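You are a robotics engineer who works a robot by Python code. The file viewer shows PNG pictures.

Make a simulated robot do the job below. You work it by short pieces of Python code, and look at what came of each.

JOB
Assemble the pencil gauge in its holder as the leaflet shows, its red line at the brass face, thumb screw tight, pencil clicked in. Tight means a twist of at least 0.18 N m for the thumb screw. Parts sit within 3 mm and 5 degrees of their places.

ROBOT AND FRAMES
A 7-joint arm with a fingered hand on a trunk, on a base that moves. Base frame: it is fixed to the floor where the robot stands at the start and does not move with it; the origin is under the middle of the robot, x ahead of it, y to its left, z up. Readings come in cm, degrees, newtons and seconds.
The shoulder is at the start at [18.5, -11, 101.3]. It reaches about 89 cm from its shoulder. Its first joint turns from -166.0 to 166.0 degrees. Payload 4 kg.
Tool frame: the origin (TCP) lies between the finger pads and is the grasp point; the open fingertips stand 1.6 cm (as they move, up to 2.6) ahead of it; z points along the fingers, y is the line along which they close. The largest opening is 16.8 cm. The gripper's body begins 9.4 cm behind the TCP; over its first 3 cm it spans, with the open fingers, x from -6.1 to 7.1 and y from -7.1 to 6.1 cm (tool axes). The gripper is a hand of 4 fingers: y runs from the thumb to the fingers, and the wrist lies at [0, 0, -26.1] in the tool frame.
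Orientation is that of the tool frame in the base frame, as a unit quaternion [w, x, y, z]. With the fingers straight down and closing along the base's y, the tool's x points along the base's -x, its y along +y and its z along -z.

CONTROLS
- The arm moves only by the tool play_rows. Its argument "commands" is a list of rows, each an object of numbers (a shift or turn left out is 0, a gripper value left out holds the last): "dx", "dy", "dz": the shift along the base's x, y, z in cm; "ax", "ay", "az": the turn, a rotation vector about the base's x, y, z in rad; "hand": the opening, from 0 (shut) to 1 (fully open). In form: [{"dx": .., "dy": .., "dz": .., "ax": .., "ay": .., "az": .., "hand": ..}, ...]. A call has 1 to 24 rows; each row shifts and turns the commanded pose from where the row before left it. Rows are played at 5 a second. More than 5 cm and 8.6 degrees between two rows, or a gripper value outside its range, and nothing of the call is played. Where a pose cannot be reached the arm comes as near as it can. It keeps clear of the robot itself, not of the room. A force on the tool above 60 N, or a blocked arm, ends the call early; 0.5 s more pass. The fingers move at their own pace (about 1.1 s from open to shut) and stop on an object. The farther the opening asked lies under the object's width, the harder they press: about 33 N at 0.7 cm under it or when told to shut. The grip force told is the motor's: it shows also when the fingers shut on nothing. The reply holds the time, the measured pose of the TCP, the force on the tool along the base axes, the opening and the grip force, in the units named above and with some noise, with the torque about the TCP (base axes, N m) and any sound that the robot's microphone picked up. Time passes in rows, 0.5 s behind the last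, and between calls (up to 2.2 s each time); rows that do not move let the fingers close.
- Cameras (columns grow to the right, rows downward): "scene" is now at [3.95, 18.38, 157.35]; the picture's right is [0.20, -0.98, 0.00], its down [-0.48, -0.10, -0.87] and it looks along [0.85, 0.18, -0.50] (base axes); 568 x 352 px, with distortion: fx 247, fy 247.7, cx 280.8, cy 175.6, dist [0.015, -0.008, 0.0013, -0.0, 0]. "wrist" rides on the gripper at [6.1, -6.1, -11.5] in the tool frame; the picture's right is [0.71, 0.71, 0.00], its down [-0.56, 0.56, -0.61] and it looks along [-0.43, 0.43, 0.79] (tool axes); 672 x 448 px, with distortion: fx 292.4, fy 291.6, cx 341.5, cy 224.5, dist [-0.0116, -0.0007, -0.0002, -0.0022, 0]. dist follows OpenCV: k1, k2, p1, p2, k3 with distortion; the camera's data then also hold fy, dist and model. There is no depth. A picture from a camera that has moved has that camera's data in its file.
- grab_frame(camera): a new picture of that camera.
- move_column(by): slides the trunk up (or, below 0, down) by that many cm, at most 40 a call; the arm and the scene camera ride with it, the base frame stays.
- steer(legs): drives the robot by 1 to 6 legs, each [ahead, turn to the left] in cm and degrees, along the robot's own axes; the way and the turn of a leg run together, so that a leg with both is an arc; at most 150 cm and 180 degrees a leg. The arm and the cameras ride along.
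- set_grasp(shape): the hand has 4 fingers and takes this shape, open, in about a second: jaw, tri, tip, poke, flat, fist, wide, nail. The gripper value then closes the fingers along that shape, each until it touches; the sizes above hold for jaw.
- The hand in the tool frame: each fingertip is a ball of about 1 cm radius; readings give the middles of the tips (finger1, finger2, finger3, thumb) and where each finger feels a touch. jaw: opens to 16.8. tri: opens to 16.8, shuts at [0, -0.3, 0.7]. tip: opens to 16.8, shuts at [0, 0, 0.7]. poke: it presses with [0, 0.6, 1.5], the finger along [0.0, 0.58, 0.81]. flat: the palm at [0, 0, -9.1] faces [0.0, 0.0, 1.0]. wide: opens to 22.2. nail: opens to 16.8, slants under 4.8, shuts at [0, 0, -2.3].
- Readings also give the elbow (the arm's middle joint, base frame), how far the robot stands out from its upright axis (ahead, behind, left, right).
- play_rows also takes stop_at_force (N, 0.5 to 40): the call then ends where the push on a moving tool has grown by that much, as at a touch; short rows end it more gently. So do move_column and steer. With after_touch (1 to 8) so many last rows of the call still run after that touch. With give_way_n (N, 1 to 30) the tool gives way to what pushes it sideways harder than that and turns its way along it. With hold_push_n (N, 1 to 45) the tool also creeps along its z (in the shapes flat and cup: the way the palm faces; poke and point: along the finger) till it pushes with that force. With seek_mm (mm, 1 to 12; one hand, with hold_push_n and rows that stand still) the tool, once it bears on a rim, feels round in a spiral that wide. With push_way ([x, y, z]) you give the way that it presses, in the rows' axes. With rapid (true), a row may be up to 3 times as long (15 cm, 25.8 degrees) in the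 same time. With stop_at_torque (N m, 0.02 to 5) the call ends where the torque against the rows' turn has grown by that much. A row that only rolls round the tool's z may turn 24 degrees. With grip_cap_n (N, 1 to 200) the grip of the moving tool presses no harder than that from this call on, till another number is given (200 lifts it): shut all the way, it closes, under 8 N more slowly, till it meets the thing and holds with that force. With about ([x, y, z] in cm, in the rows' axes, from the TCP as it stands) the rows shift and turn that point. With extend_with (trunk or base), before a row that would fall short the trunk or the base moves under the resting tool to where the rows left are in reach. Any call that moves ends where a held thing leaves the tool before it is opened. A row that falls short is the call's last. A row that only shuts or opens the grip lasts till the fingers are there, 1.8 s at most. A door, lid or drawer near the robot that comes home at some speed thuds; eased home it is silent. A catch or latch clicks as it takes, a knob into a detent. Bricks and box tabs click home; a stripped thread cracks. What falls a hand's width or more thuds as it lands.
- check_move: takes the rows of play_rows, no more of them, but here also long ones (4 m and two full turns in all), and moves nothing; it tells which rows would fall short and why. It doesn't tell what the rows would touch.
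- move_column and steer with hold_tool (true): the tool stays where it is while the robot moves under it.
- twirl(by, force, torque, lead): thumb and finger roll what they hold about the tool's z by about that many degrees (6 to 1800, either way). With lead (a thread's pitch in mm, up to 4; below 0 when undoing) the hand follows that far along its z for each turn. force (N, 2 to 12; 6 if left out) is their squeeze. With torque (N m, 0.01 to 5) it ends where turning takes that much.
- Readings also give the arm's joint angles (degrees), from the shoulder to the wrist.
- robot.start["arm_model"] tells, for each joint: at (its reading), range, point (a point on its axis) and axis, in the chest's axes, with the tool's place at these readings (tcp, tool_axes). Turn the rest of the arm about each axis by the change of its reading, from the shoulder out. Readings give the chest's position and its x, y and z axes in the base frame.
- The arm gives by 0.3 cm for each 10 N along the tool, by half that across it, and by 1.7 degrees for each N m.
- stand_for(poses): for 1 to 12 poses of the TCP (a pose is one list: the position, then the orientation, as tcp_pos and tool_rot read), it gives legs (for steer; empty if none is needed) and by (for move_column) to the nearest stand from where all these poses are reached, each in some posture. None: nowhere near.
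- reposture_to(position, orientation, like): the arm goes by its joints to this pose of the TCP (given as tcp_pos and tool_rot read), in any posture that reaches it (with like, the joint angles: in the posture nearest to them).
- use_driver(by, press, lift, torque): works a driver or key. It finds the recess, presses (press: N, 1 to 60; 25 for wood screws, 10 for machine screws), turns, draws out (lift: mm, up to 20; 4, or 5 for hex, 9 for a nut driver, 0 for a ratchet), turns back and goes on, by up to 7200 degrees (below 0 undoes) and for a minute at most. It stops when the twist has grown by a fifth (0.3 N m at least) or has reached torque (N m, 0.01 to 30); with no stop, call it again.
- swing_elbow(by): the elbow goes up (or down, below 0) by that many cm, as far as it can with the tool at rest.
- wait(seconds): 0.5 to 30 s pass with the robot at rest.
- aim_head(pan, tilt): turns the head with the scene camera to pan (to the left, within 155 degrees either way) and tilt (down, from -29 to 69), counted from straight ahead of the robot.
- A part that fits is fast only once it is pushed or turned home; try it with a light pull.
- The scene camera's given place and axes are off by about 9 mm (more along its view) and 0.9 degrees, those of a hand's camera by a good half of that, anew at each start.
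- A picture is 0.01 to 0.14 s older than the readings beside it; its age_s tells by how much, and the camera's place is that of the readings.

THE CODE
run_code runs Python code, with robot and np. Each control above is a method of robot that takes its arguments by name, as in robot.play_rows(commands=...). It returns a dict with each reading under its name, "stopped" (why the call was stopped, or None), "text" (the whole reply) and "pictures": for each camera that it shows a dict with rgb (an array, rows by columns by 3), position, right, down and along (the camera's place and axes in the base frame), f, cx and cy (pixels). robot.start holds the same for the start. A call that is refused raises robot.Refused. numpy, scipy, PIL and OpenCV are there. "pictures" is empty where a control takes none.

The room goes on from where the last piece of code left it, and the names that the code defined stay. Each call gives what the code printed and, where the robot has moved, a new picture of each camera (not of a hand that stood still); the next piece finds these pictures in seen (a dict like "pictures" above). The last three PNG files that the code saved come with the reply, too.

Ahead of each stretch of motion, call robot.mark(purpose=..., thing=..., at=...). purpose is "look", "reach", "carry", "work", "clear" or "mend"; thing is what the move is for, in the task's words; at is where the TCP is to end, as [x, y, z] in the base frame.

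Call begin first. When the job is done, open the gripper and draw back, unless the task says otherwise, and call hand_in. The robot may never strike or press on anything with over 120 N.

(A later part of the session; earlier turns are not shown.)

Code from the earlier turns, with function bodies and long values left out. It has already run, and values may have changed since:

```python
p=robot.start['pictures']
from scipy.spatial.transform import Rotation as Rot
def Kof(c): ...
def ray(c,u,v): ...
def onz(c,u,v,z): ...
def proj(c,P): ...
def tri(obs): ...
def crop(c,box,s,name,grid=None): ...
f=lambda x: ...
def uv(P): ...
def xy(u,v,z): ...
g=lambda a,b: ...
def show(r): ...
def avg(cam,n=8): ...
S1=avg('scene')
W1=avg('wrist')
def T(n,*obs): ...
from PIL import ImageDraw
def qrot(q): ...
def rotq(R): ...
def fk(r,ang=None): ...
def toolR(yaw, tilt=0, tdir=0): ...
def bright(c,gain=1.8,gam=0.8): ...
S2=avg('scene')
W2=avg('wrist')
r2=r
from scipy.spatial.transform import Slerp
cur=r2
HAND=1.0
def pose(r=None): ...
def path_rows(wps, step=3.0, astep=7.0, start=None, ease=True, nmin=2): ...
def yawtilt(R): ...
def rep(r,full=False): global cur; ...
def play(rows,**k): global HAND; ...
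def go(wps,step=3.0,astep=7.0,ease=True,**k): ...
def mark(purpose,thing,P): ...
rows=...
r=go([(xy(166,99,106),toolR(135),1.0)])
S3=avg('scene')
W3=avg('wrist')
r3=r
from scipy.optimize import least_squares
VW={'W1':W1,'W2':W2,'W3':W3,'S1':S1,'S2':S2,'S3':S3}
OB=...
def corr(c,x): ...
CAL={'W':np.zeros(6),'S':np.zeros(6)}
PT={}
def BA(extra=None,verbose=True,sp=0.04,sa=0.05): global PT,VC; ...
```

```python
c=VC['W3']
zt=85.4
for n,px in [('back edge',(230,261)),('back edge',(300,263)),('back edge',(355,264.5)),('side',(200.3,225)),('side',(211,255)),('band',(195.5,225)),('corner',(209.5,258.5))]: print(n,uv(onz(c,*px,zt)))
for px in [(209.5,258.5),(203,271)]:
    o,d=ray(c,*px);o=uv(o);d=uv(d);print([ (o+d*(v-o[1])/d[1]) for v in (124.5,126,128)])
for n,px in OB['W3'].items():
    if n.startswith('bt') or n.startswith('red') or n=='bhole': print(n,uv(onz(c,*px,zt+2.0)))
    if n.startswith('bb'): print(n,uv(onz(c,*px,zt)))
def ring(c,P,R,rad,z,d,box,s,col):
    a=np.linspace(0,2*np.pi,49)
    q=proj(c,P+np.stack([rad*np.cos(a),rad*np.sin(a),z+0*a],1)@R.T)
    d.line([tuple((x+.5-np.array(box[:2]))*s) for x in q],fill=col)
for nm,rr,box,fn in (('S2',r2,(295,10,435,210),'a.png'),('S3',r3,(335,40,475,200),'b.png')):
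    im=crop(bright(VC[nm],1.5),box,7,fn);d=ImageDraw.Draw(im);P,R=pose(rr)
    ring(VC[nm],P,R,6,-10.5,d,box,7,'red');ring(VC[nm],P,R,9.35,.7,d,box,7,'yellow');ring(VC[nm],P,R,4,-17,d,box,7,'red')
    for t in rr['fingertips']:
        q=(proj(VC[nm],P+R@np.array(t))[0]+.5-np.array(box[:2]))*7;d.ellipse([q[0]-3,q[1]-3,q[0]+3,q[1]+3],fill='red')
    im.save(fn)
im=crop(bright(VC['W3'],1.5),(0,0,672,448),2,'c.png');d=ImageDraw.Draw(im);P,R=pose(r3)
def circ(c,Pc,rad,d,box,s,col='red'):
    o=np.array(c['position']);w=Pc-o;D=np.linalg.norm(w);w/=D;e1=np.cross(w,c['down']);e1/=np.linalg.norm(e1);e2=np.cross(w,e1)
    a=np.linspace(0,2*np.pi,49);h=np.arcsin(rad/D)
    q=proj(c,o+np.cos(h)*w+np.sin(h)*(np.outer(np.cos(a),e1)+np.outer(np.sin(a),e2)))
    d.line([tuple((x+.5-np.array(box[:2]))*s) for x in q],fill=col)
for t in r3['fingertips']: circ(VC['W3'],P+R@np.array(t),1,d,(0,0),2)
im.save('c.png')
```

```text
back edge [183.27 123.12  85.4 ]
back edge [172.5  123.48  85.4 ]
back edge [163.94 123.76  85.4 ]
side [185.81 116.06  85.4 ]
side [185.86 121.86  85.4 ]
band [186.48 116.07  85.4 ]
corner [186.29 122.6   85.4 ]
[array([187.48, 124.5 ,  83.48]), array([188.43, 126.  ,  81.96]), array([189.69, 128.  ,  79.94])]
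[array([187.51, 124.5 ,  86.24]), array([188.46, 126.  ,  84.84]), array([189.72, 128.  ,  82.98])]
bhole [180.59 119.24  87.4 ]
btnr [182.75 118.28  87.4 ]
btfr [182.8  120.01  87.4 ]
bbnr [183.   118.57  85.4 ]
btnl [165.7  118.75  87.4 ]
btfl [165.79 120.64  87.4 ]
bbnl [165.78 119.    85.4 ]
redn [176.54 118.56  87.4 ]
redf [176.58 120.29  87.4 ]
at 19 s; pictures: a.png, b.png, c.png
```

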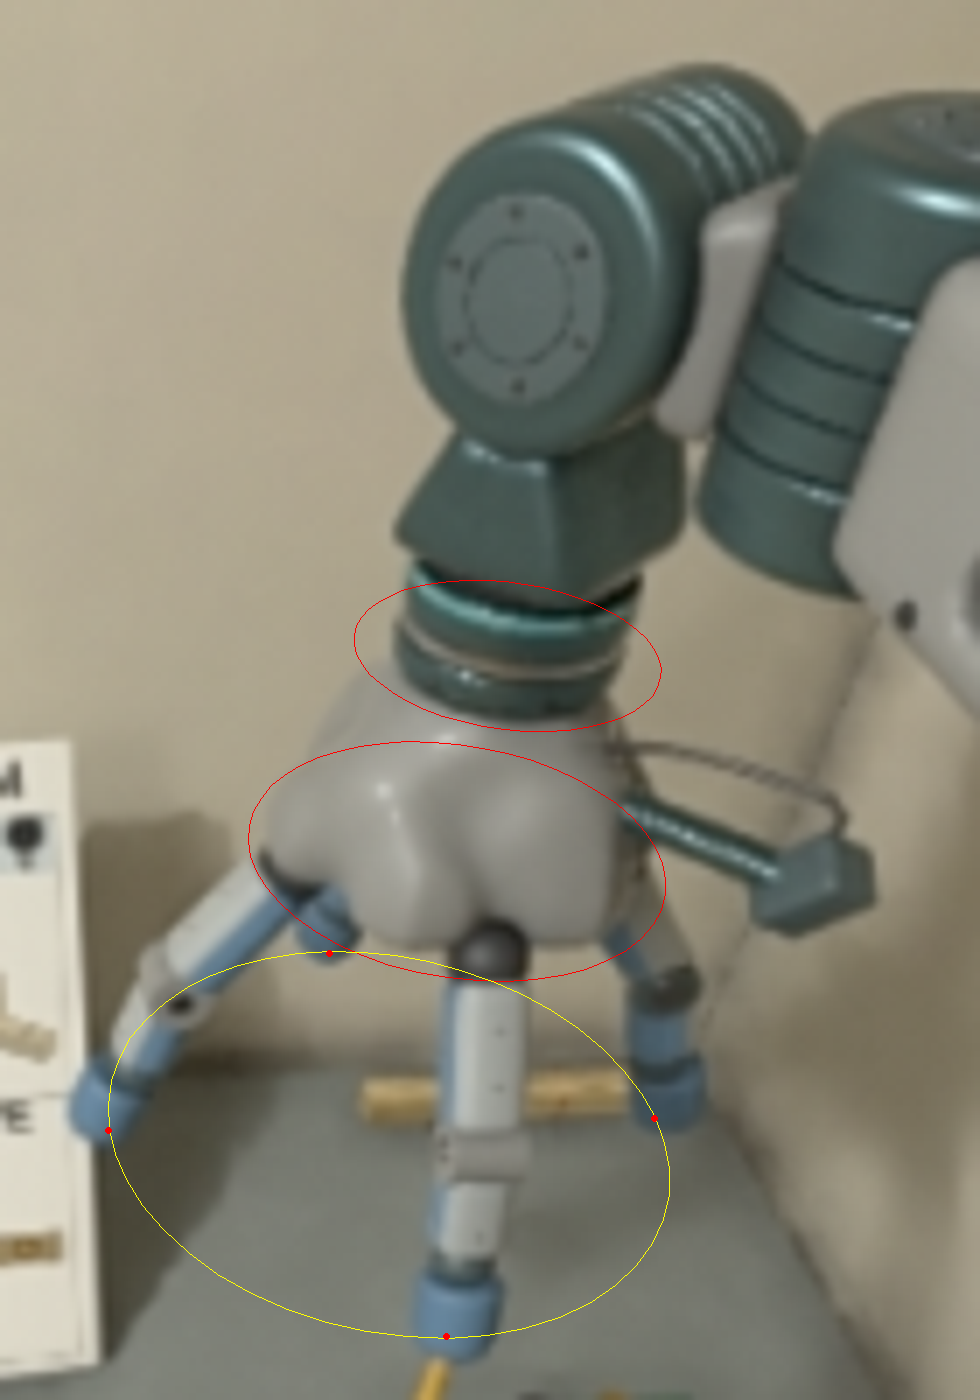

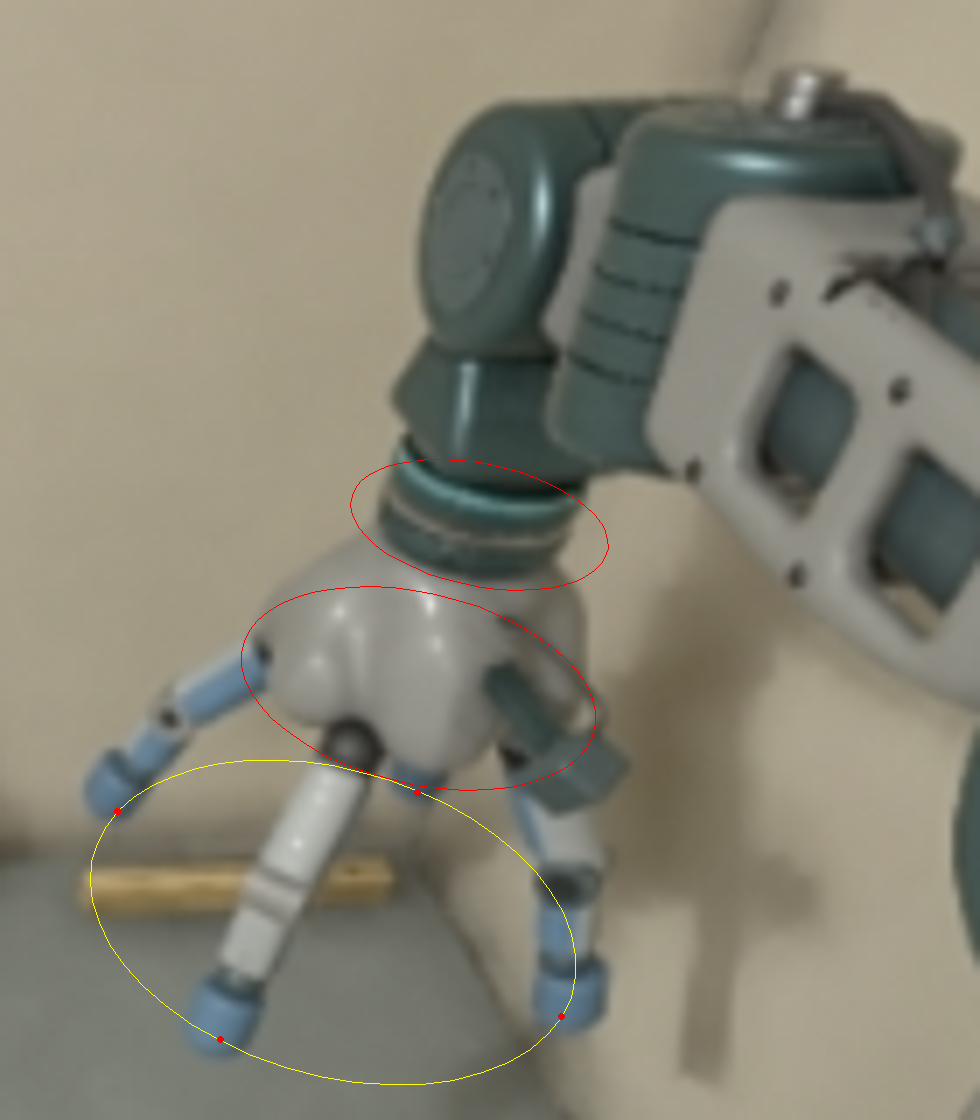

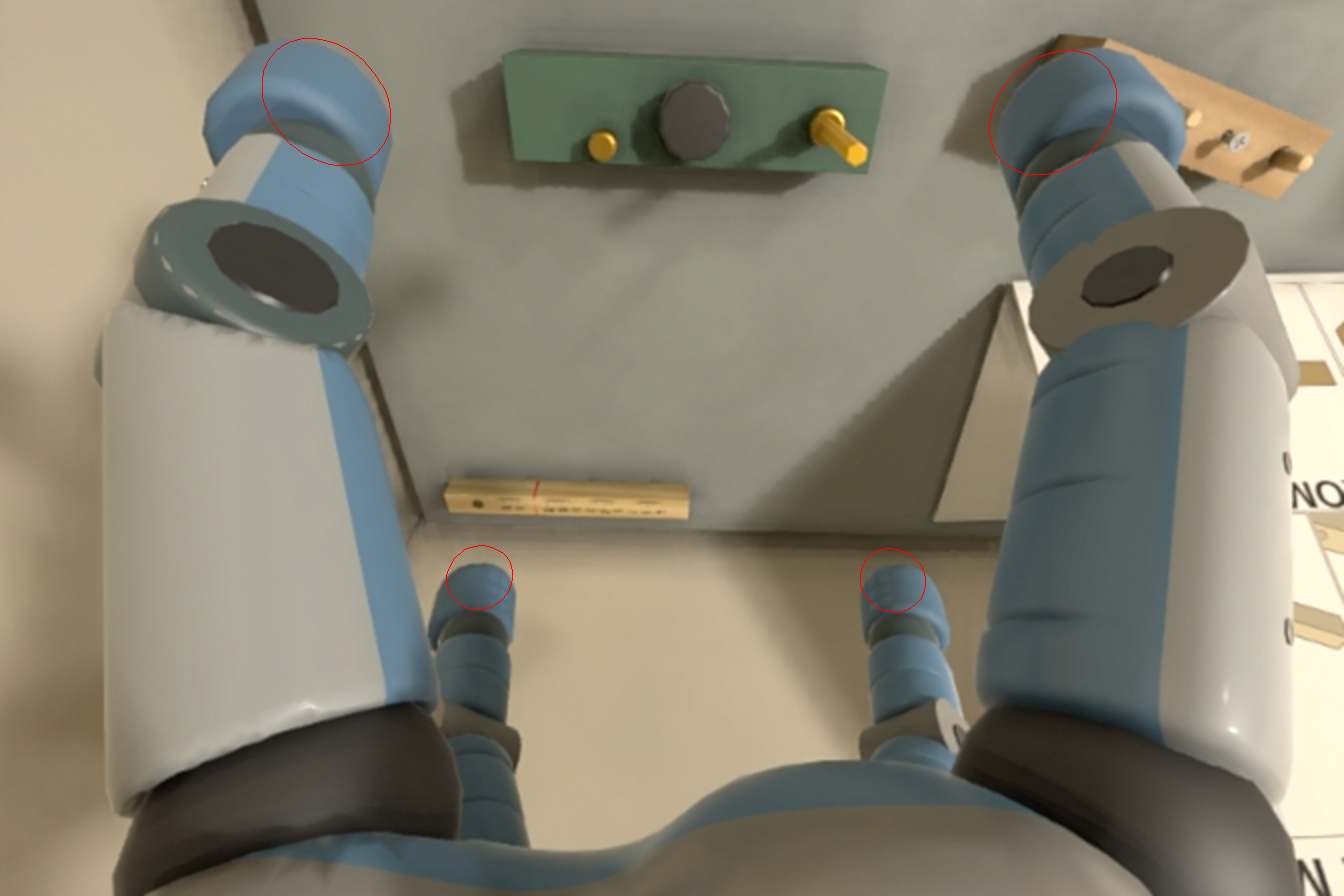

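```python
Rb=toolR(133.4,3.5,88.4)
mark('reach','beam',xy(176,119.3,88.1))
r=go([(xy(174,113,99),Rb,0.45),(xy(176,117.3,93.5),Rb,0.33)])
W4=avg('wrist');S4=avg('scene');r4=r
print(np.array([uv(j) for j in fk(r)]))
```

```text
t 21.6 tcp [175.93 116.89  93.13] yaw,lean u,v [133.43  -0.17   3.64] F [0.66 0.22 0.5 ] M [-0.03  0.04  0.02] w 5.52 gf 0.1 stopped None
    fingertips: [[3.69, -0.03, 0.62], [0.04, 3.69, 0.69], [-3.74, 0.04, 0.67], [-0.1, -3.64, 0.68]]
    joint angles: [38.2, -25.5, 56.0, 44.7, -4.7, 75.8, -55.5]
    joints allow a turn about the tool's z of: [230.0, -160.0]
    stops so far: 1
    elbow [168.6   87.55 121.04] chest [149.98  46.52 109.43]
[[150.39  52.51  93.46]
 [161.53  64.81 101.46]
 [161.54  64.81 109.44]
 [168.34  87.57 121.11]
 [174.49 108.12 120.71]
 [176.   115.33 119.32]
 [175.98 115.77 112.34]
 [175.95 116.98  93.29]]
at 22 s; pictures: scene, wrist
```

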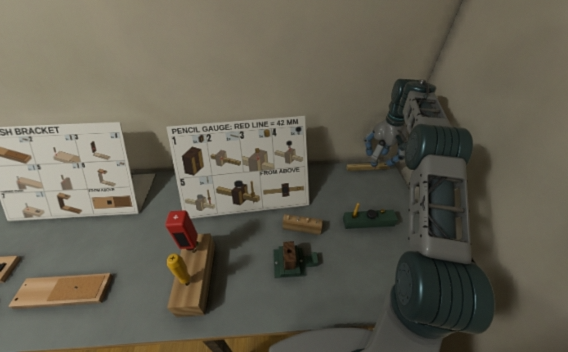

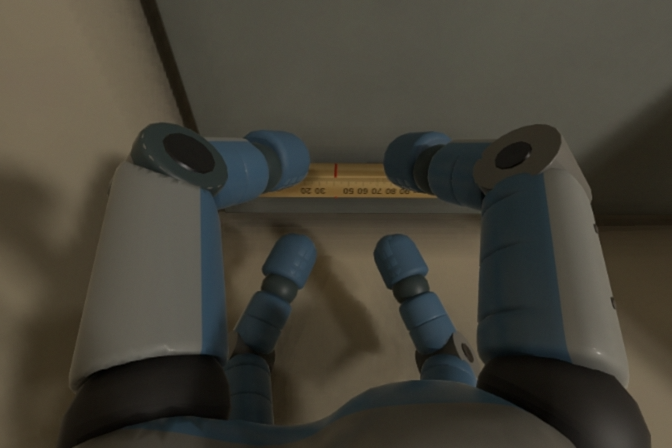

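```python
def Bof(c):
    B=np.stack([c['right'],c['down'],c['along']],1);u_,_,vt=np.linalg.svd(B);return u_@vt
# nominal mount from the pairs (reading, picture)
for rr,cc in ((robot.start,p['wrist']),(r2,W2),(r3,W3),(r4,W4),(r4,r4['pictures']['wrist'])):
    P,R=pose(rr);print(R.T@(np.array(cc['position'])-P),(R.T@Bof(cc)).ravel()*100)
crop(bright(W4),(200,110,480,290),5,'a.png',10)
crop(bright(S4),(335,70,455,190),9,'b.png',10)
c=corr(W4,CAL['W'])
```

```text
Traceback (most recent call last):
  File "code19", line 5, in <module>
    for rr,cc in ((robot.start,p['wrist']),(r2,W2),(r3,W3),(r4,W4),(r4,r4['pictures']['wrist'])):
                                                                       ~~~~~~~~~~~~~~^^^^^^^^^
KeyError: 'wrist'
at 22 s; pictures: none, as the robot has not moved
```

```python
for rr,cc in ((robot.start,p['wrist']),(r2,W2),(r3,W3),(r4,W4)):
    P,R=pose(rr);print(R.T@(np.array(cc['position'])-P),(R.T@Bof(cc)).ravel()*100)
crop(bright(W4),(200,110,480,290),5,'a.png',10)
crop(bright(S4),(335,70,455,190),9,'b.png',10)
c=corr(W4,CAL['W'])
```

```text
[  6.01  -5.97 -11.43] [ 70.85 -55.82 -43.17  70.57  56.01  43.39  -0.04 -61.2   79.08]
[  6.04  -6.15 -11.37] [ 70.68 -55.83 -43.45  70.75  55.59  43.64  -0.21 -61.58  78.79]
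[  6.02  -5.86 -11.37] [ 70.68 -55.93 -43.32  70.75  55.7   43.51  -0.21 -61.4   78.93]
[  6.06  -5.93 -11.48] [ 70.67 -55.76 -43.55  70.75  55.71  43.48   0.02 -61.54  78.82]
at 22 s; pictures: a.png, b.png
```

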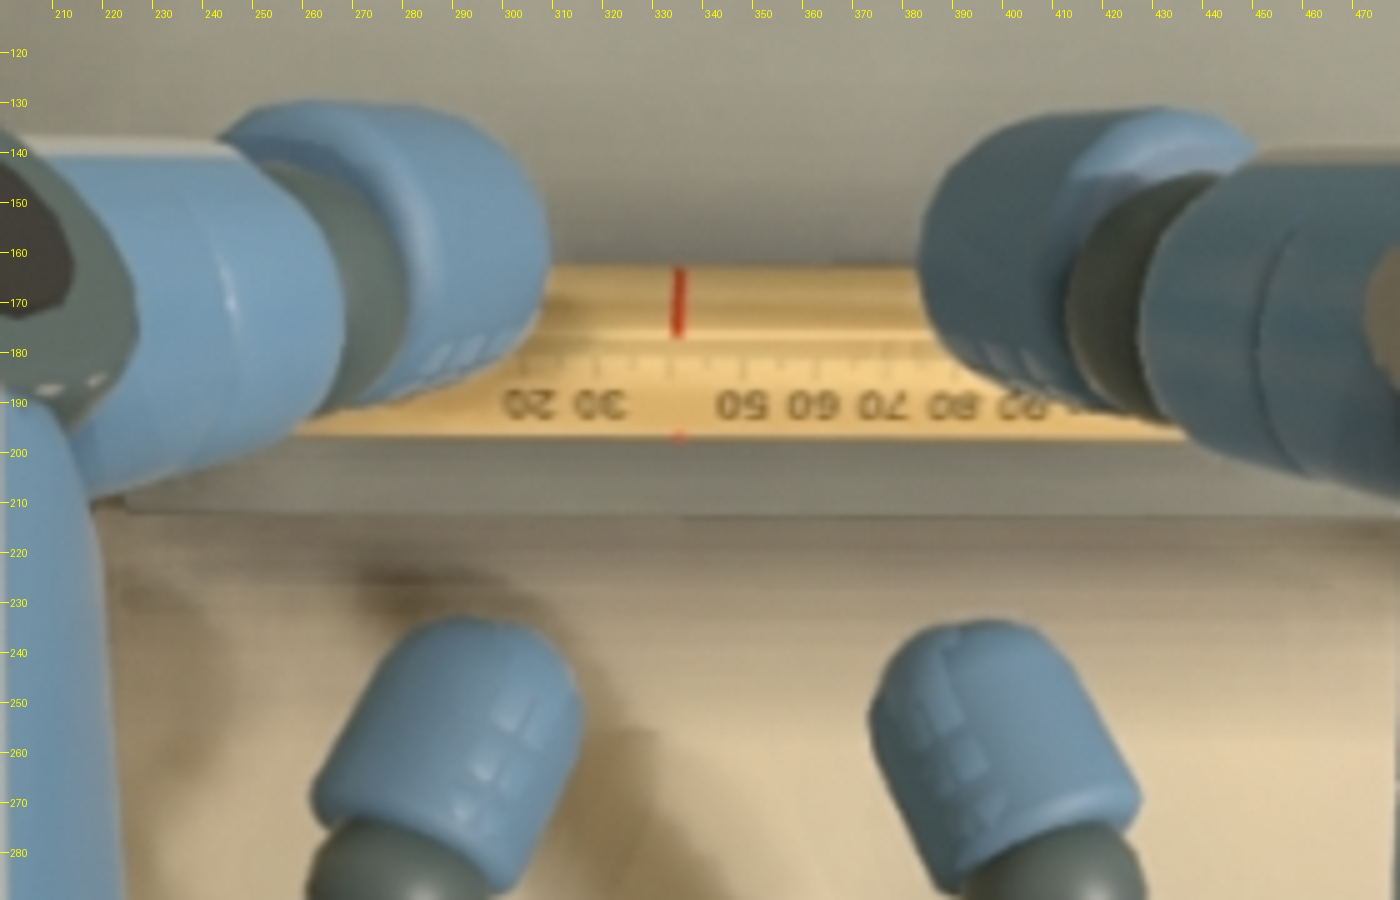

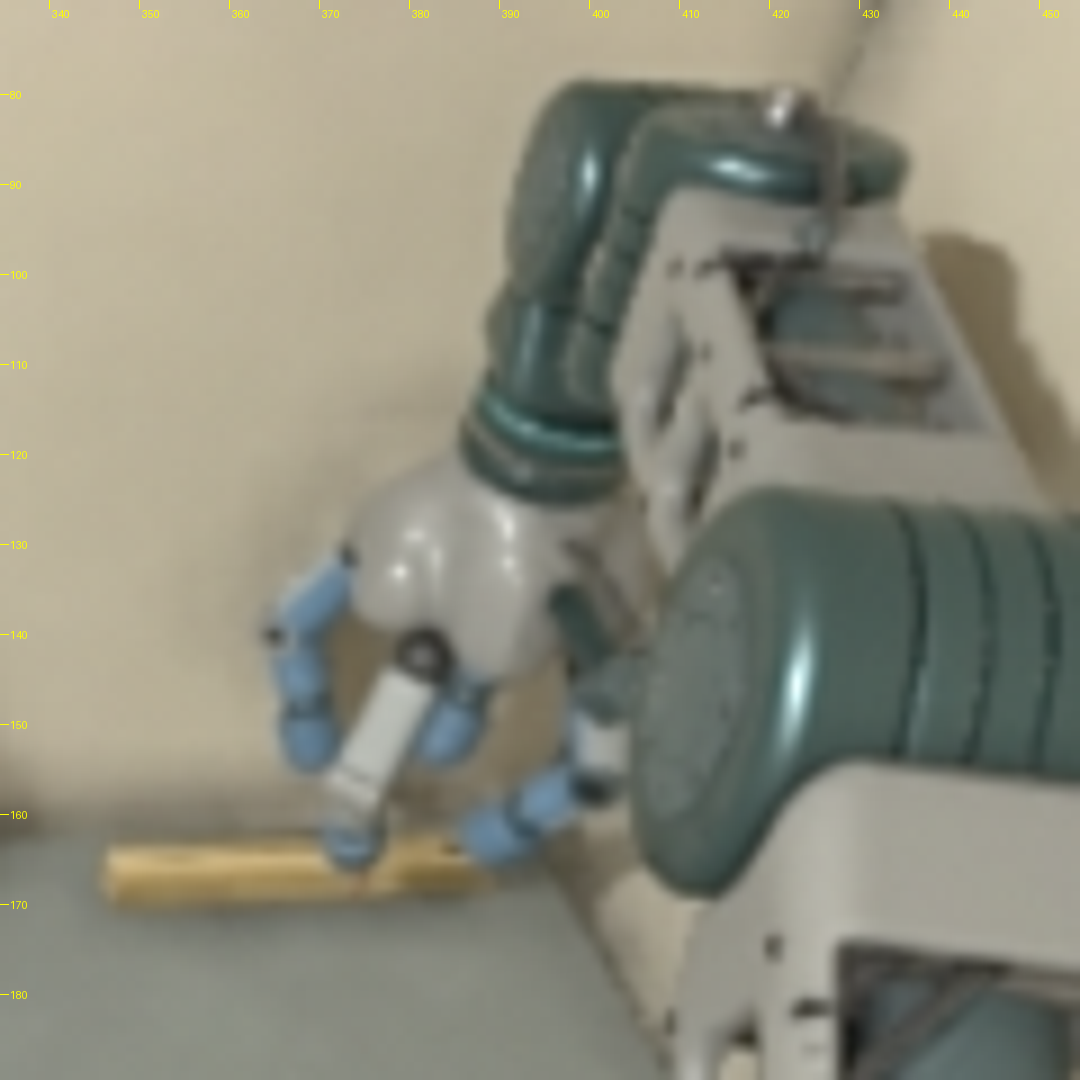

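```python
fs=[robot.grab_frame(camera='wrist')['pictures']['wrist'] for i in range(6)]
np.set_printoptions(precision=3,suppress=True)
for f_ in fs: print(f_['position'],f_['along'],f_['age_s'])
np.set_printoptions(precision=2,suppress=True)
P,R=pose(r4);c=corr(W4,CAL['W'])
for px,axn,val in (((180,152),1,-1.1),((513,155),0,1.1)):
    o,d=ray(c,*px);o=R.T@(o-P);d=R.T@d;print(o+d*(val-o[axn])/d[axn])
OB['W4']=dict(redn=(335.1,176.8),redf=(335.6,196.6),redb=(335.6,162.7),bcorner=(224.5,211.5));VW['W4']=W4
OB['W3']['redb']=(268.7,239.6);OB['W3']['bcorner']=(212.6,260.6)
BA()
```

```text
[200.57  47.12 104.05] [ 0.223  0.625 -0.748] 0.049
[200.57  47.12 104.05] [ 0.223  0.625 -0.748] 0.049
[200.57  47.12 104.05] [ 0.223  0.625 -0.748] 0.049
[200.57  47.12 104.05] [ 0.223  0.625 -0.748] 0.049
[200.57  47.12 104.05] [ 0.223  0.625 -0.748] 0.049
[200.57  47.12 104.05] [ 0.223  0.625 -0.748] 0.049
[ 42.25  -1.1  -61.53]
[  1.1  -33.42 -47.48]
W [-0.28  0.29  0.04  0.03  0.2  -0.36] [0.13 0.22 0.24 0.16 0.14 0.15] S [-0.29  0.11  0.77 -0.47  0.55  1.15] [0.42 0.43 0.39 0.31 0.28 0.29] cost 21.187523338550484 74
W3 rms 0.29 {}
W2 rms 0.24 {}
W1 rms 0.29 {}
S3 rms 0.23 {}
S2 rms 0.29 {}
S1 rms 0.34 {}
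W4 rms 0.08 {}
bbnr [182.9  118.64  85.32] [0.29 0.29 0.46]
bcorner [185.68 122.69  85.74] [0.53 0.45 0.74]
bhole [180.6  119.34  87.27] [0.28 0.3  0.45]
btfr [183.18 120.74  86.63] [0.68 0.59 0.85]
btnr [183.05 118.83  86.81] [0.68 0.56 0.86]
pad [169.71  95.9   89.86] [0.14 0.14 0.41]
pencil [160.23  95.05  95.36] [0.12 0.15 0.32]
pfl [145.13  84.97  87.82] [0.16 0.16 0.36]
pfr [146.3   84.95  87.64] [0.15 0.16 0.36]
pnl [144.99  81.89  87.52] [0.16 0.15 0.36]
pnr [146.18  81.86  87.46] [0.15 0.15 0.36]
rbnl [157.75  93.12  85.37] [0.13 0.14 0.34]
redb [176.52 118.47  85.68] [0.16 0.22 0.43]
redf [176.55 120.17  87.46] [0.17 0.24 0.39]
redn [176.54 118.61  87.31] [0.16 0.21 0.38]
rtfl [157.84  97.08  88.87] [0.13 0.16 0.34]
rtfr [173.77  96.62  89.06] [0.19 0.14 0.54]
rtnl [157.72  93.11  88.73] [0.13 0.14 0.34]
rtnr [173.67  92.72  88.88] [0.16 0.12 0.48]
screw [165.79  94.85  90.27] [0.12 0.14 0.38]
sfl [137.01  86.51  92.08] [0.18 0.17 0.34]
sfr [139.88  86.44  92.04] [0.17 0.17 0.35]
sh [141.91  83.53  85.97] [0.16 0.16 0.36]
shole [138.33  83.61  92.06] [0.17 0.17 0.34]
snl [136.68  80.87  91.69] [0.2  0.21 0.4 ]
snr [139.55  80.85  91.68] [0.17 0.16 0.34]
at 22 s; pictures: none, as the robot has not moved
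```

```python
c=VC['W4']
for px,axn,val in (((180,152),0,1.0),((513,155),1,-1.0)):
    o,d=ray(c,*px);o=R.T@(o-P);d=R.T@d;print(o+d*(val-o[axn])/d[axn])
for z in (87.2,87.4): print(z,[uv(onz(c,*px,z)) for px in [(260,196.2),(335.6,196.6),(435,197.3),(335.1,176.8)]])
for z in (85.4,85.6): print(z,[uv(onz(c,*px,z)) for px in [(335.6,162.5),(230,211.7),(336,212.3),(470,212.8)]])
a=robot.grab_frame(camera='wrist')['pictures']['wrist']['rgb'].astype(float);b=robot.grab_frame(camera='wrist')['pictures']['wrist']['rgb'].astype(float);print(np.std(a-b))
```

```text
[ 1.   -6.57 -5.23]
[ 6.52 -1.   -5.17]
87.2 [array([181.97, 120.18,  87.2 ]), array([176.57, 120.35,  87.2 ]), array([169.4 , 120.58,  87.2 ]), array([176.54, 118.69,  87.2 ])]
87.4 [array([181.9 , 120.04,  87.4 ]), array([176.56, 120.2 ,  87.4 ]), array([169.48, 120.43,  87.4 ]), array([176.53, 118.56,  87.4 ])]
85.4 [array([176.53, 118.61,  85.4 ]), array([185.41, 122.99,  85.4 ]), array([176.66, 123.27,  85.4 ]), array([165.46, 123.59,  85.4 ])]
85.6 [array([176.52, 118.5 ,  85.6 ]), array([185.31, 122.83,  85.6 ]), array([176.65, 123.11,  85.6 ]), array([165.57, 123.42,  85.6 ])]
1.1210818080664608
at 22 s; pictures: none, as the robot has not moved
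```

```python
Rb=toolR(133.3,5,88.3)
mark('reach','beam',xy(176,119.37,87.4))
r=go([(xy(176,119.37,90.6),Rb,0.29)],step=1.2,stop_at_force=3)
W5=avg('wrist',4);r5=r
c=corr(W5,CAL['W'])
im=crop(bright(c),(200,130,480,310),5,'a.png',10);d=ImageDraw.Draw(im)
for n in ('redn','redf','redb'):
    q=(proj(c,PT[n])[0]+.5-np.array([200,130]))*5;d.ellipse([q[0]-3,q[1]-3,q[0]+3,q[1]+3],fill='blue')
im.save('a.png')
```

```text
t 23.8 tcp [176.03 119.36  91.03] yaw,lean u,v [133.5    0.21   4.8 ] F [-0.86 -2.18  0.1 ] M [ 0.09 -0.   -0.05] w 4.83 gf 0.0 stopped stopped in row 5: the force on the tool changed by as much as was asked; the commanded pose now lies on the row's line, as far along as the tool got
    fingertips: [[3.48, -0.05, 0.72], [0.01, 3.42, 0.71], [-3.41, 0.09, 0.66], [0.02, -3.42, 0.7]]
    touch: [-, -, [-7.34, 0.81, -4.32], -]
    joint angles: [33.3, -19.8, 62.3, 37.4, -5.1, 75.6, -55.8]
    joints allow a turn about the tool's z of: [230.0, -140.0]
    stops so far: 1
    stopped in row 5: the force on the tool changed by as much as was asked; the commanded pose now lies on the row's line, as far along as the tool got
    elbow [167.88  89.42 118.59] chest [149.96  46.5  109.43]
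at 24 s; pictures: scene, wrist, a.png
```

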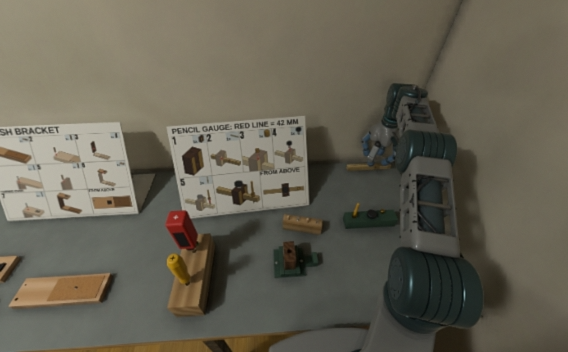

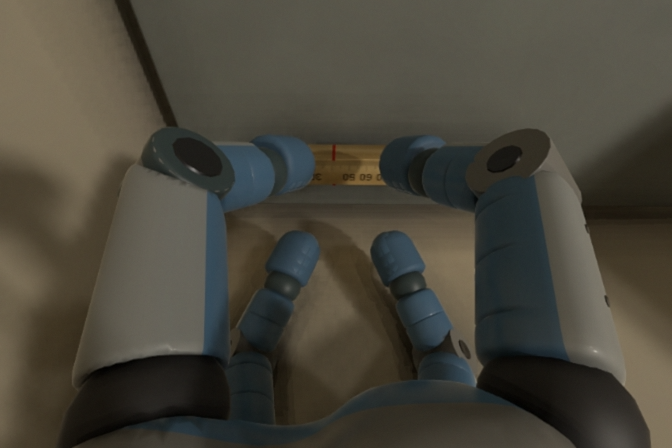

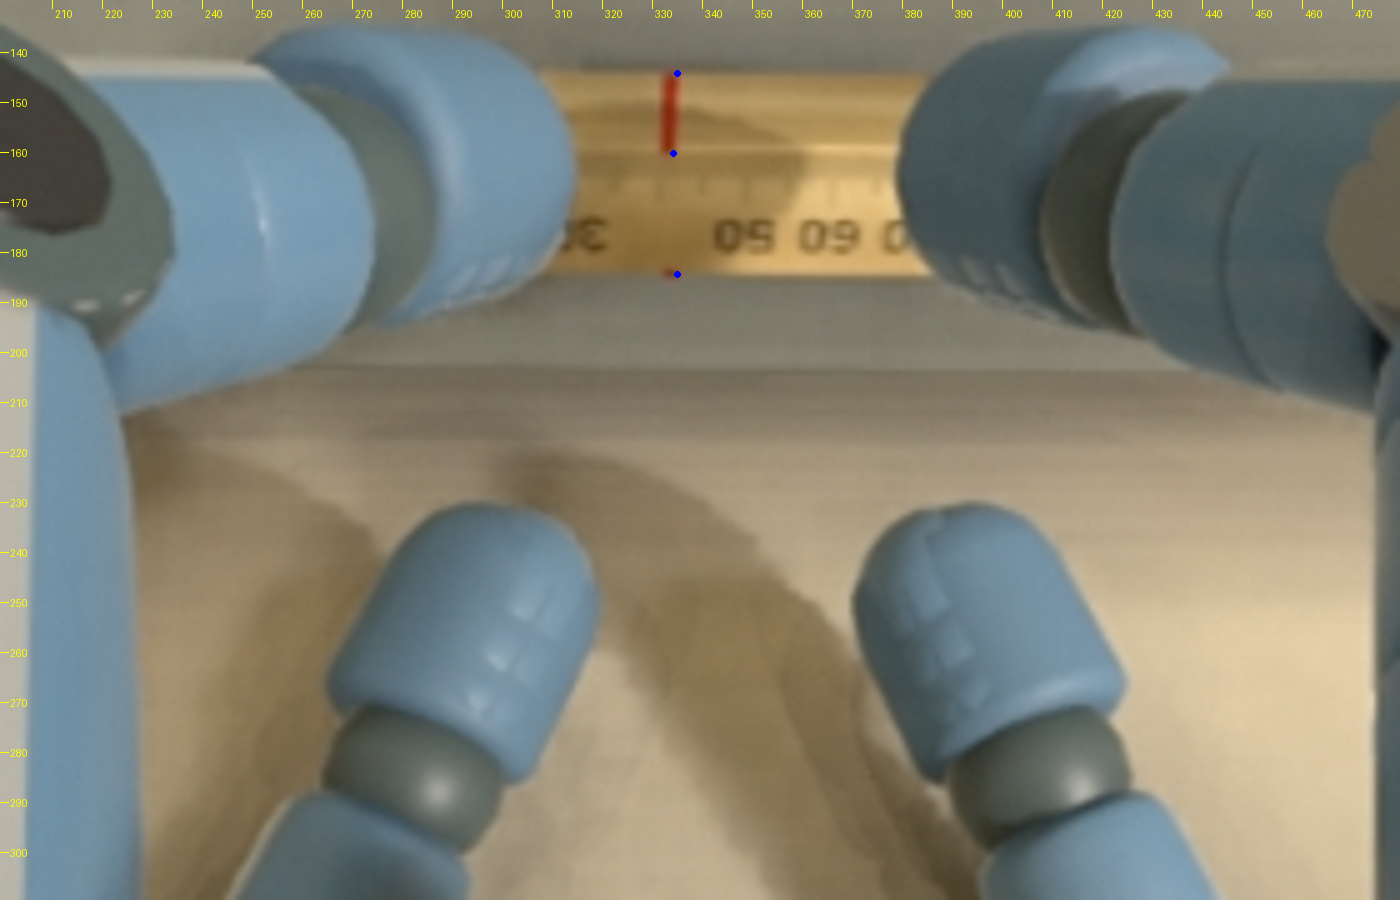

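```python
Rb=toolR(133.3,7,88.3)
r=go([(xy(176,119.15,90.3),Rb),(xy(176,119.15,88.2),Rb)],step=1.0,ease=False,stop_at_force=3)
if not r['stopped']:
    r=play([dict(dz=-0.2)]*7,stop_at_force=2)
```

```text
t 25.4 tcp [175.88 119.2   88.38] yaw,lean u,v [133.37   0.38   6.76] F [-0.44  0.38  0.6 ] M [-0.02 -0.05  0.  ] w 4.86 gf 0.2 stopped None
    fingertips: [[3.48, -0.05, 0.72], [0.01, 3.42, 0.71], [-3.42, 0.01, 0.54], [0.02, -3.42, 0.7]]
    joint angles: [37.9, -25.7, 61.1, 45.3, -3.9, 66.9, -55.7]
    joints allow a turn about the tool's z of: [230.0, -120.0]
    stops so far: 1
    elbow [168.45  88.59 118.91] chest [149.97  46.52 109.43]
t 27.6 tcp [175.92 119.27  87.15] yaw,lean u,v [133.37   0.38   6.76] F [-0.28  0.22  0.3 ] M [-0.03 -0.02 -0.02] w 4.86 gf 0.1 stopped stopped in row 7: the force on the tool changed by as much as was asked; the commanded pose now lies on the row's line, as far along as the tool got
    fingertips: [[3.37, 0.0, 0.62], [0.01, 3.42, 0.71], [-3.42, 0.01, 0.54], [0.02, -3.42, 0.7]]
    touch: [[3.58, -0.61, 1.76], -, -, -]
    joint angles: [37.8, -25.8, 62.1, 45.9, -3.6, 65.3, -55.9]
    joints allow a turn about the tool's z of: [230.0, -120.0]
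    stops so far: 1
    stopped in row 7: the force on the tool changed by as much as was asked; the commanded pose now lies on the row's line, as far along as the tool got
    elbow [168.21  88.8  118.29] chest [149.97  46.51 109.43]
at 28 s; pictures: scene, wrist
```

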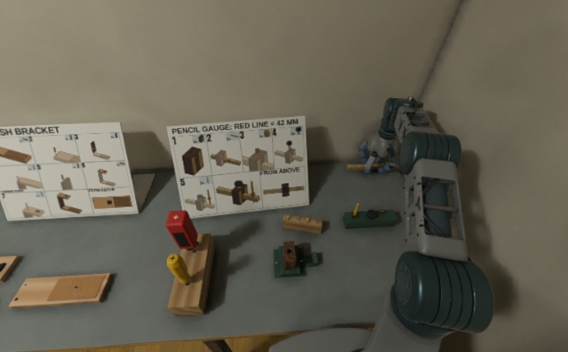

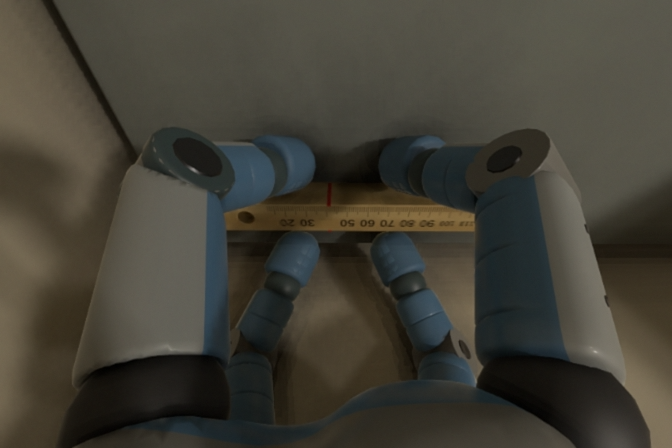

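```python
W6=avg('wrist',4);r6=r
P,R=pose(r6);print('table',uv(P+R@np.array([3.58,-.61,1.76])));print([uv(P+R@np.array(t)) for t in r6['fingertips']])
print([k for k in r6 if k not in ('text',)])
crop(bright(W6),(210,130,490,290),5,'a.png',10)
```

```text
table [173.74 116.6   85.05]
[array([173.46, 117.05,  86.25]), array([173.57, 121.82,  86.72]), array([178.41, 121.66,  86.91]), array([178.25, 116.86,  86.18])]
['stopped', 'clock', 'tcp_pos', 'tool_rot', 'force', 'moment', 'gripper_width', 'grip_force', 'shape', 'fingertips', 'touch', 'joint angles', 'elbow', "joints allow a turn about the tool's z of", 'trunk travel left (down, up)', 'robot x, y, heading', 'stands out', 'chest position', 'chest axes', 'head pan, tilt', 'stops so far', 'stopped in row 7', 'pictures']
at 28 s; pictures: a.png
```

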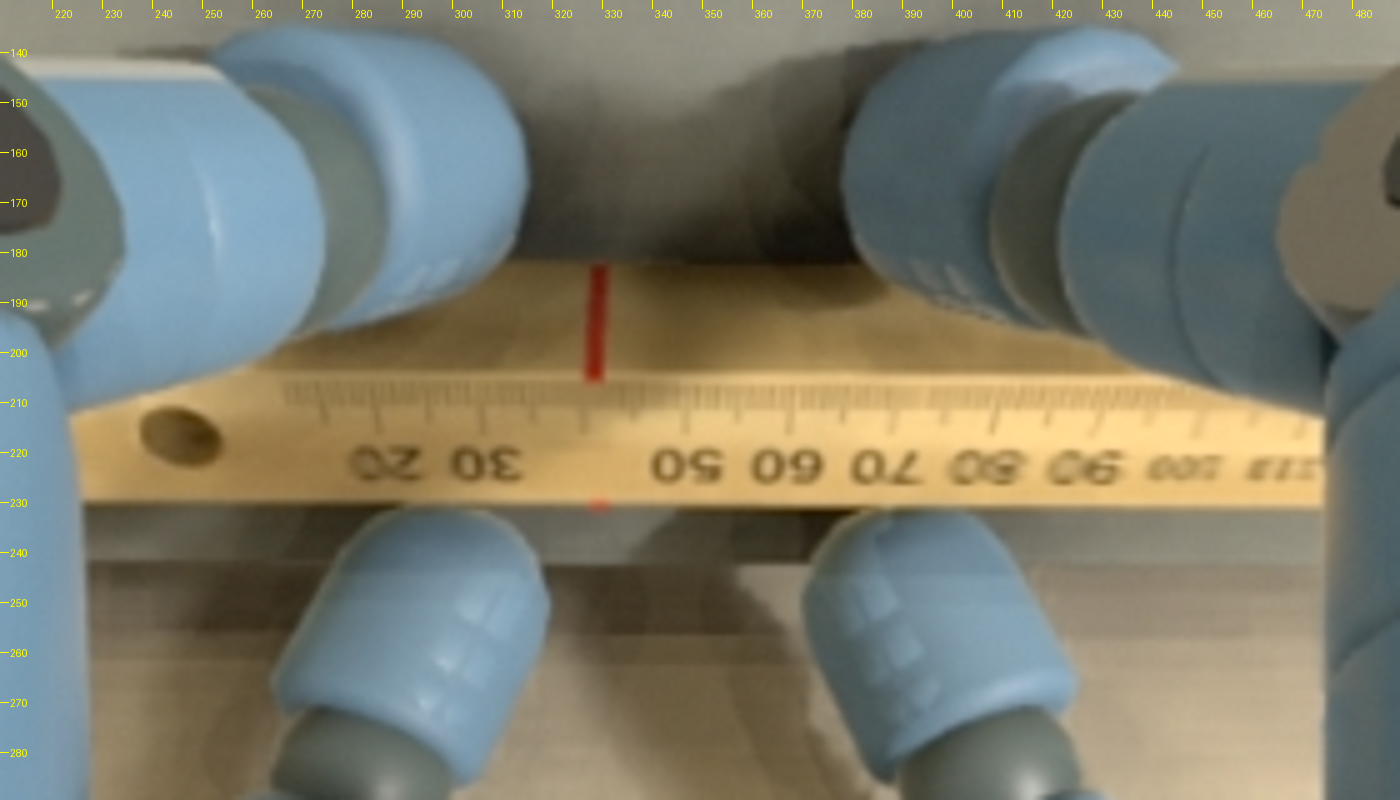

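```python
VW['W5']=W5;VW['W6']=W6
OB['W5']=dict(redn=(333.0,160.0),redf=(333.4,184.1),redb=(333.7,144.0))
OB['W6']=dict(redn=(328.3,205.2),redf=(329.3,230.6),redb=(329.6,182.4),bhole=(245.8,216.8),t20=(285.2,214.5),t70=(387.6,215.5))
OB['W4'].update(t20=(304.2,184.3),t70=(377.3,184.8))
def extra(pts,cams,x):
    o=[(pts[n][2]-85.1)/.1 for n in ('bbnr','rbnl','redb','bcorner')]
    o.append((np.linalg.norm(pts['t20']-pts['t70'])-5)/.02)
    o.append((pts['redn'][2]-pts['redf'][2])/.03);o.append((pts['bhole'][2]-pts['redf'][2])/.05);o.append((pts['t20'][2]-pts['redf'][2])/.05);o.append((pts['t70'][2]-pts['redf'][2])/.05)
    o.append((uv(pts['redn'])[1]-uv(pts['redb'])[1])/.03)
    for grp in (('sfl','sfr','snl','snr','shole'),('pfl','pfr','pnl','pnr'),('rtfl','rtfr','rtnl','rtnr')):
        o+= [(pts[n][2]-pts[grp[0]][2])/.04 for n in grp[1:]]
    return o
BA(extra,sp=0.06,sa=0.1)
```

```text
W [-0.27  0.2   0.25  0.15  0.16 -0.31] [0.16 0.15 0.11 0.18 0.14 0.18] S [-0.22  0.17  0.72 -0.54  0.47  1.16] [0.42 0.43 0.42 0.31 0.29 0.31] cost 31.936091197288114 110
W3 rms 0.28 {}
W2 rms 0.29 {}
W1 rms 0.39 {}
S3 rms 0.27 {}
S2 rms 0.35 {}
S1 rms 0.37 {}
W4 rms 0.30 {}
W5 rms 0.27 {}
W6 rms 0.25 {}
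bbnr [182.93 118.54  85.1 ] [0.2  0.19 0.09]
bcorner [185.95 122.99  85.1 ] [0.21 0.19 0.1 ]
bhole [180.68 119.32  86.97] [0.18 0.16 0.11]
btfr [183.   120.31  86.77] [0.67 0.55 0.76]
btnr [182.86 118.42  86.95] [0.66 0.52 0.76]
pad [169.75  95.89  89.54] [0.17 0.15 0.26]
pencil [160.24  95.05  95.08] [0.16 0.16 0.12]
pfl [145.04  85.    87.32] [0.19 0.2  0.18]
pfr [146.29  84.95  87.32] [0.18 0.2  0.18]
pnl [145.    81.89  87.31] [0.18 0.2  0.18]
pnr [146.21  81.85  87.31] [0.18 0.19 0.18]
rbnl [157.76  93.1   85.09] [0.16 0.17 0.09]
redb [176.61 118.66  85.13] [0.18 0.16 0.09]
redf [176.66 120.36  86.97] [0.18 0.16 0.09]
redn [176.61 118.68  86.96] [0.18 0.16 0.09]
rtfl [157.85  97.08  88.54] [0.16 0.17 0.13]
rtfr [173.88  96.66  88.54] [0.16 0.15 0.14]
rtnl [157.75  93.09  88.53] [0.16 0.17 0.13]
rtnr [173.73  92.7   88.54] [0.16 0.14 0.14]
screw [165.82  94.84  89.96] [0.16 0.16 0.23]
sfl [136.93  86.56  91.67] [0.2  0.22 0.17]
sfr [139.83  86.48  91.67] [0.2  0.21 0.17]
sh [141.89  83.54  85.66] [0.19 0.21 0.21]
shole [138.26  83.64  91.68] [0.2  0.21 0.17]
snl [136.79  80.8   91.66] [0.21 0.22 0.17]
snr [139.65  80.86  91.64] [0.19 0.21 0.17]
t20 [178.75 119.23  86.96] [0.18 0.16 0.1 ]
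t70 [173.75 119.39  86.96] [0.18 0.16 0.1 ]
at 28 s; pictures: none, as the robot has not moved
```

```python
Rb=toolR(133.3,4,88.3)
mark('reach','beam',xy(176,119.25,87.08))
rows,_=path_rows([(xy(175.92,119.25,87.08),Rb,0.235)],ease=False)
rows+= [dict(hand=0.0),dict()]
r=play(rows,grip_cap_n=25)
W7=avg('wrist',4);r7=r
crop(bright(W7),(210,130,490,290),5,'a.png',10)
```

```text
t 28.8 tcp [175.96 119.21  87.  ] yaw,lean u,v [133.34   0.15   4.22] F [-0.44  0.38 -0.6 ] M [-0.    0.01 -0.01] w 3.99 gf 24.9 stopped None
    mean force: [0.29, -0.12, -0.82]
    fingertips: [[2.16, -0.08, 0.38], [-0.01, 2.16, 0.24], [-2.03, 0.06, 0.31], [0.02, -2.31, 0.33]]
    touch: [[1.83, 0.4, 0.36], [0.55, 1.76, 0.28], [-1.53, -0.48, 0.32], [-0.48, -1.88, 0.36]]
    joint angles: [34.0, -21.0, 65.2, 40.0, -3.5, 70.8, -56.9]
    joints allow a turn about the tool's z of: [230.0, -140.0]
    stops so far: 1
    elbow [168.28  89.68 116.96] chest [149.97  46.52 109.43]
at 29 s; pictures: scene, wrist, a.png
```

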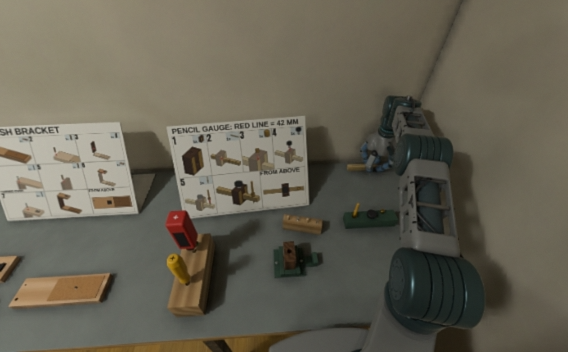

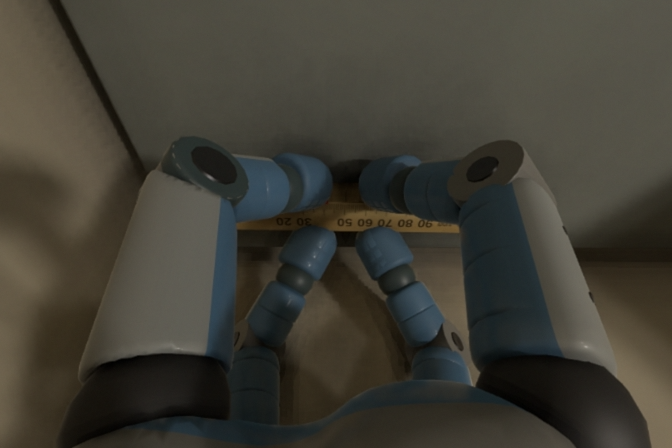

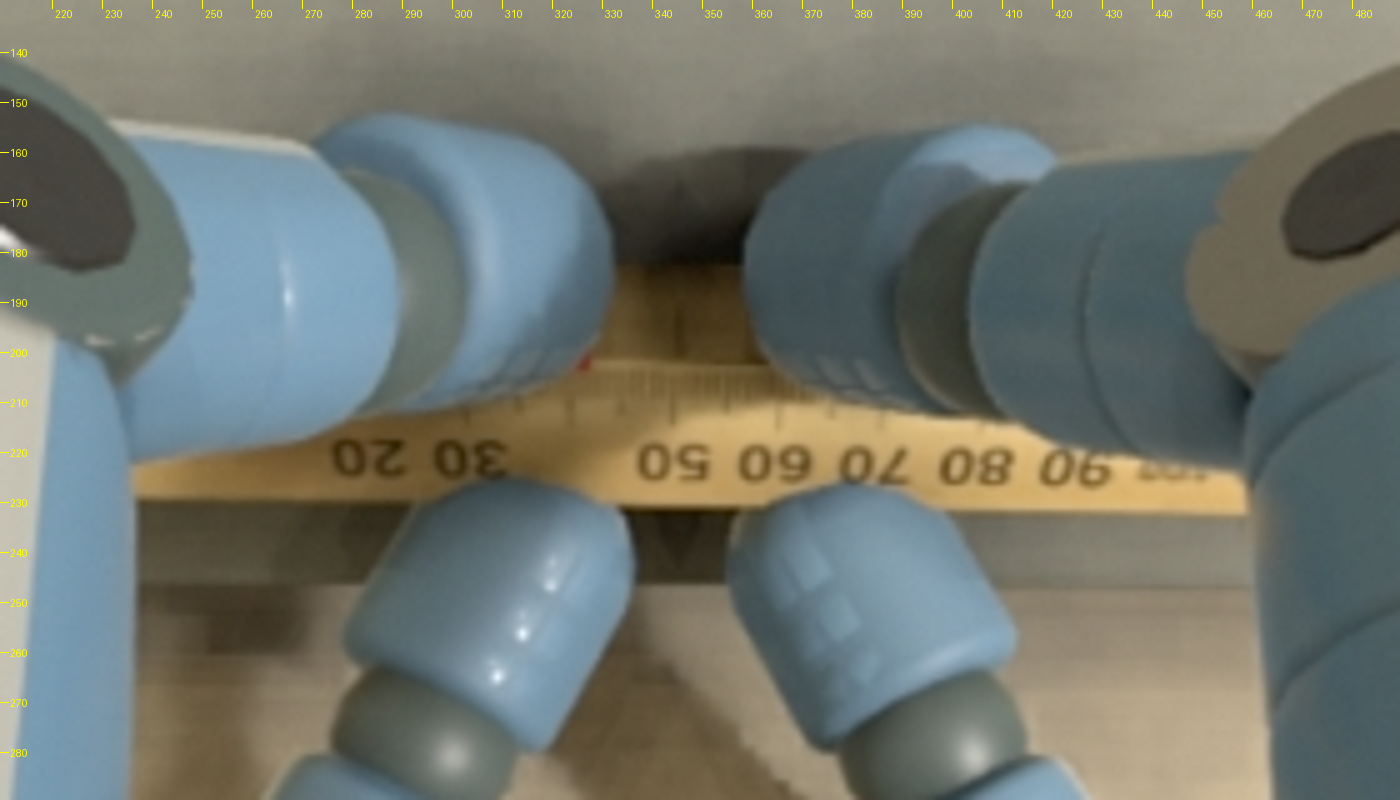

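```python
mark('carry','beam',xy(151,91,99))
wps=[(xy(175.6,117.5,90),Rb),(xy(171,110,99.5),Rb),(xy(158,97,100.5),Rb),(xy(151,91,99),Rb)]
rows,_=path_rows(wps,step=2.8)
print(robot.check_move(commands=rows)['text'])
r=play(rows)
W8=avg('wrist',4);S8=avg('scene',4);r8=r
crop(bright(W8),(210,130,490,290),5,'a.png',10)
crop(bright(W8,2.2),(420,0,672,150),6,'b.png',10)
```

```text
every row is in reach
fingertips at the last pose, as now bent (base frame): [[169.9, 38.0, 98.6], [171.0, 40.9, 98.8], [173.8, 39.9, 98.8], [172.9, 36.9, 98.6]]
t 30.7 tcp [172.   111.85  97.29] yaw,lean u,v [133.48   0.28   4.44] F [ 0.03 -0.73  0.2 ] M [ 0.03 -0.01  0.03] w 2.22 gf 0.0 stopped stopped in row 8: the held thing left the tool; the commanded pose is now the measured one
    fingertips: [[1.96, 0.02, 0.58], [0.06, 1.92, 0.64], [-1.91, 0.0, 0.55], [0.03, -2.01, 0.65]]
    joint angles: [46.0, -38.9, 37.9, 68.5, -1.7, 69.2, -52.8]
    joints allow a turn about the tool's z of: [230.0, -120.0]
    heard: thud
    stops so far: 1
    stopped in row 8: the held thing left the tool; the commanded pose is now the measured one
    elbow [166.55  81.82 127.93] chest [149.94  46.45 109.43]
at 31 s; pictures: scene, wrist, a.png, b.png
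```

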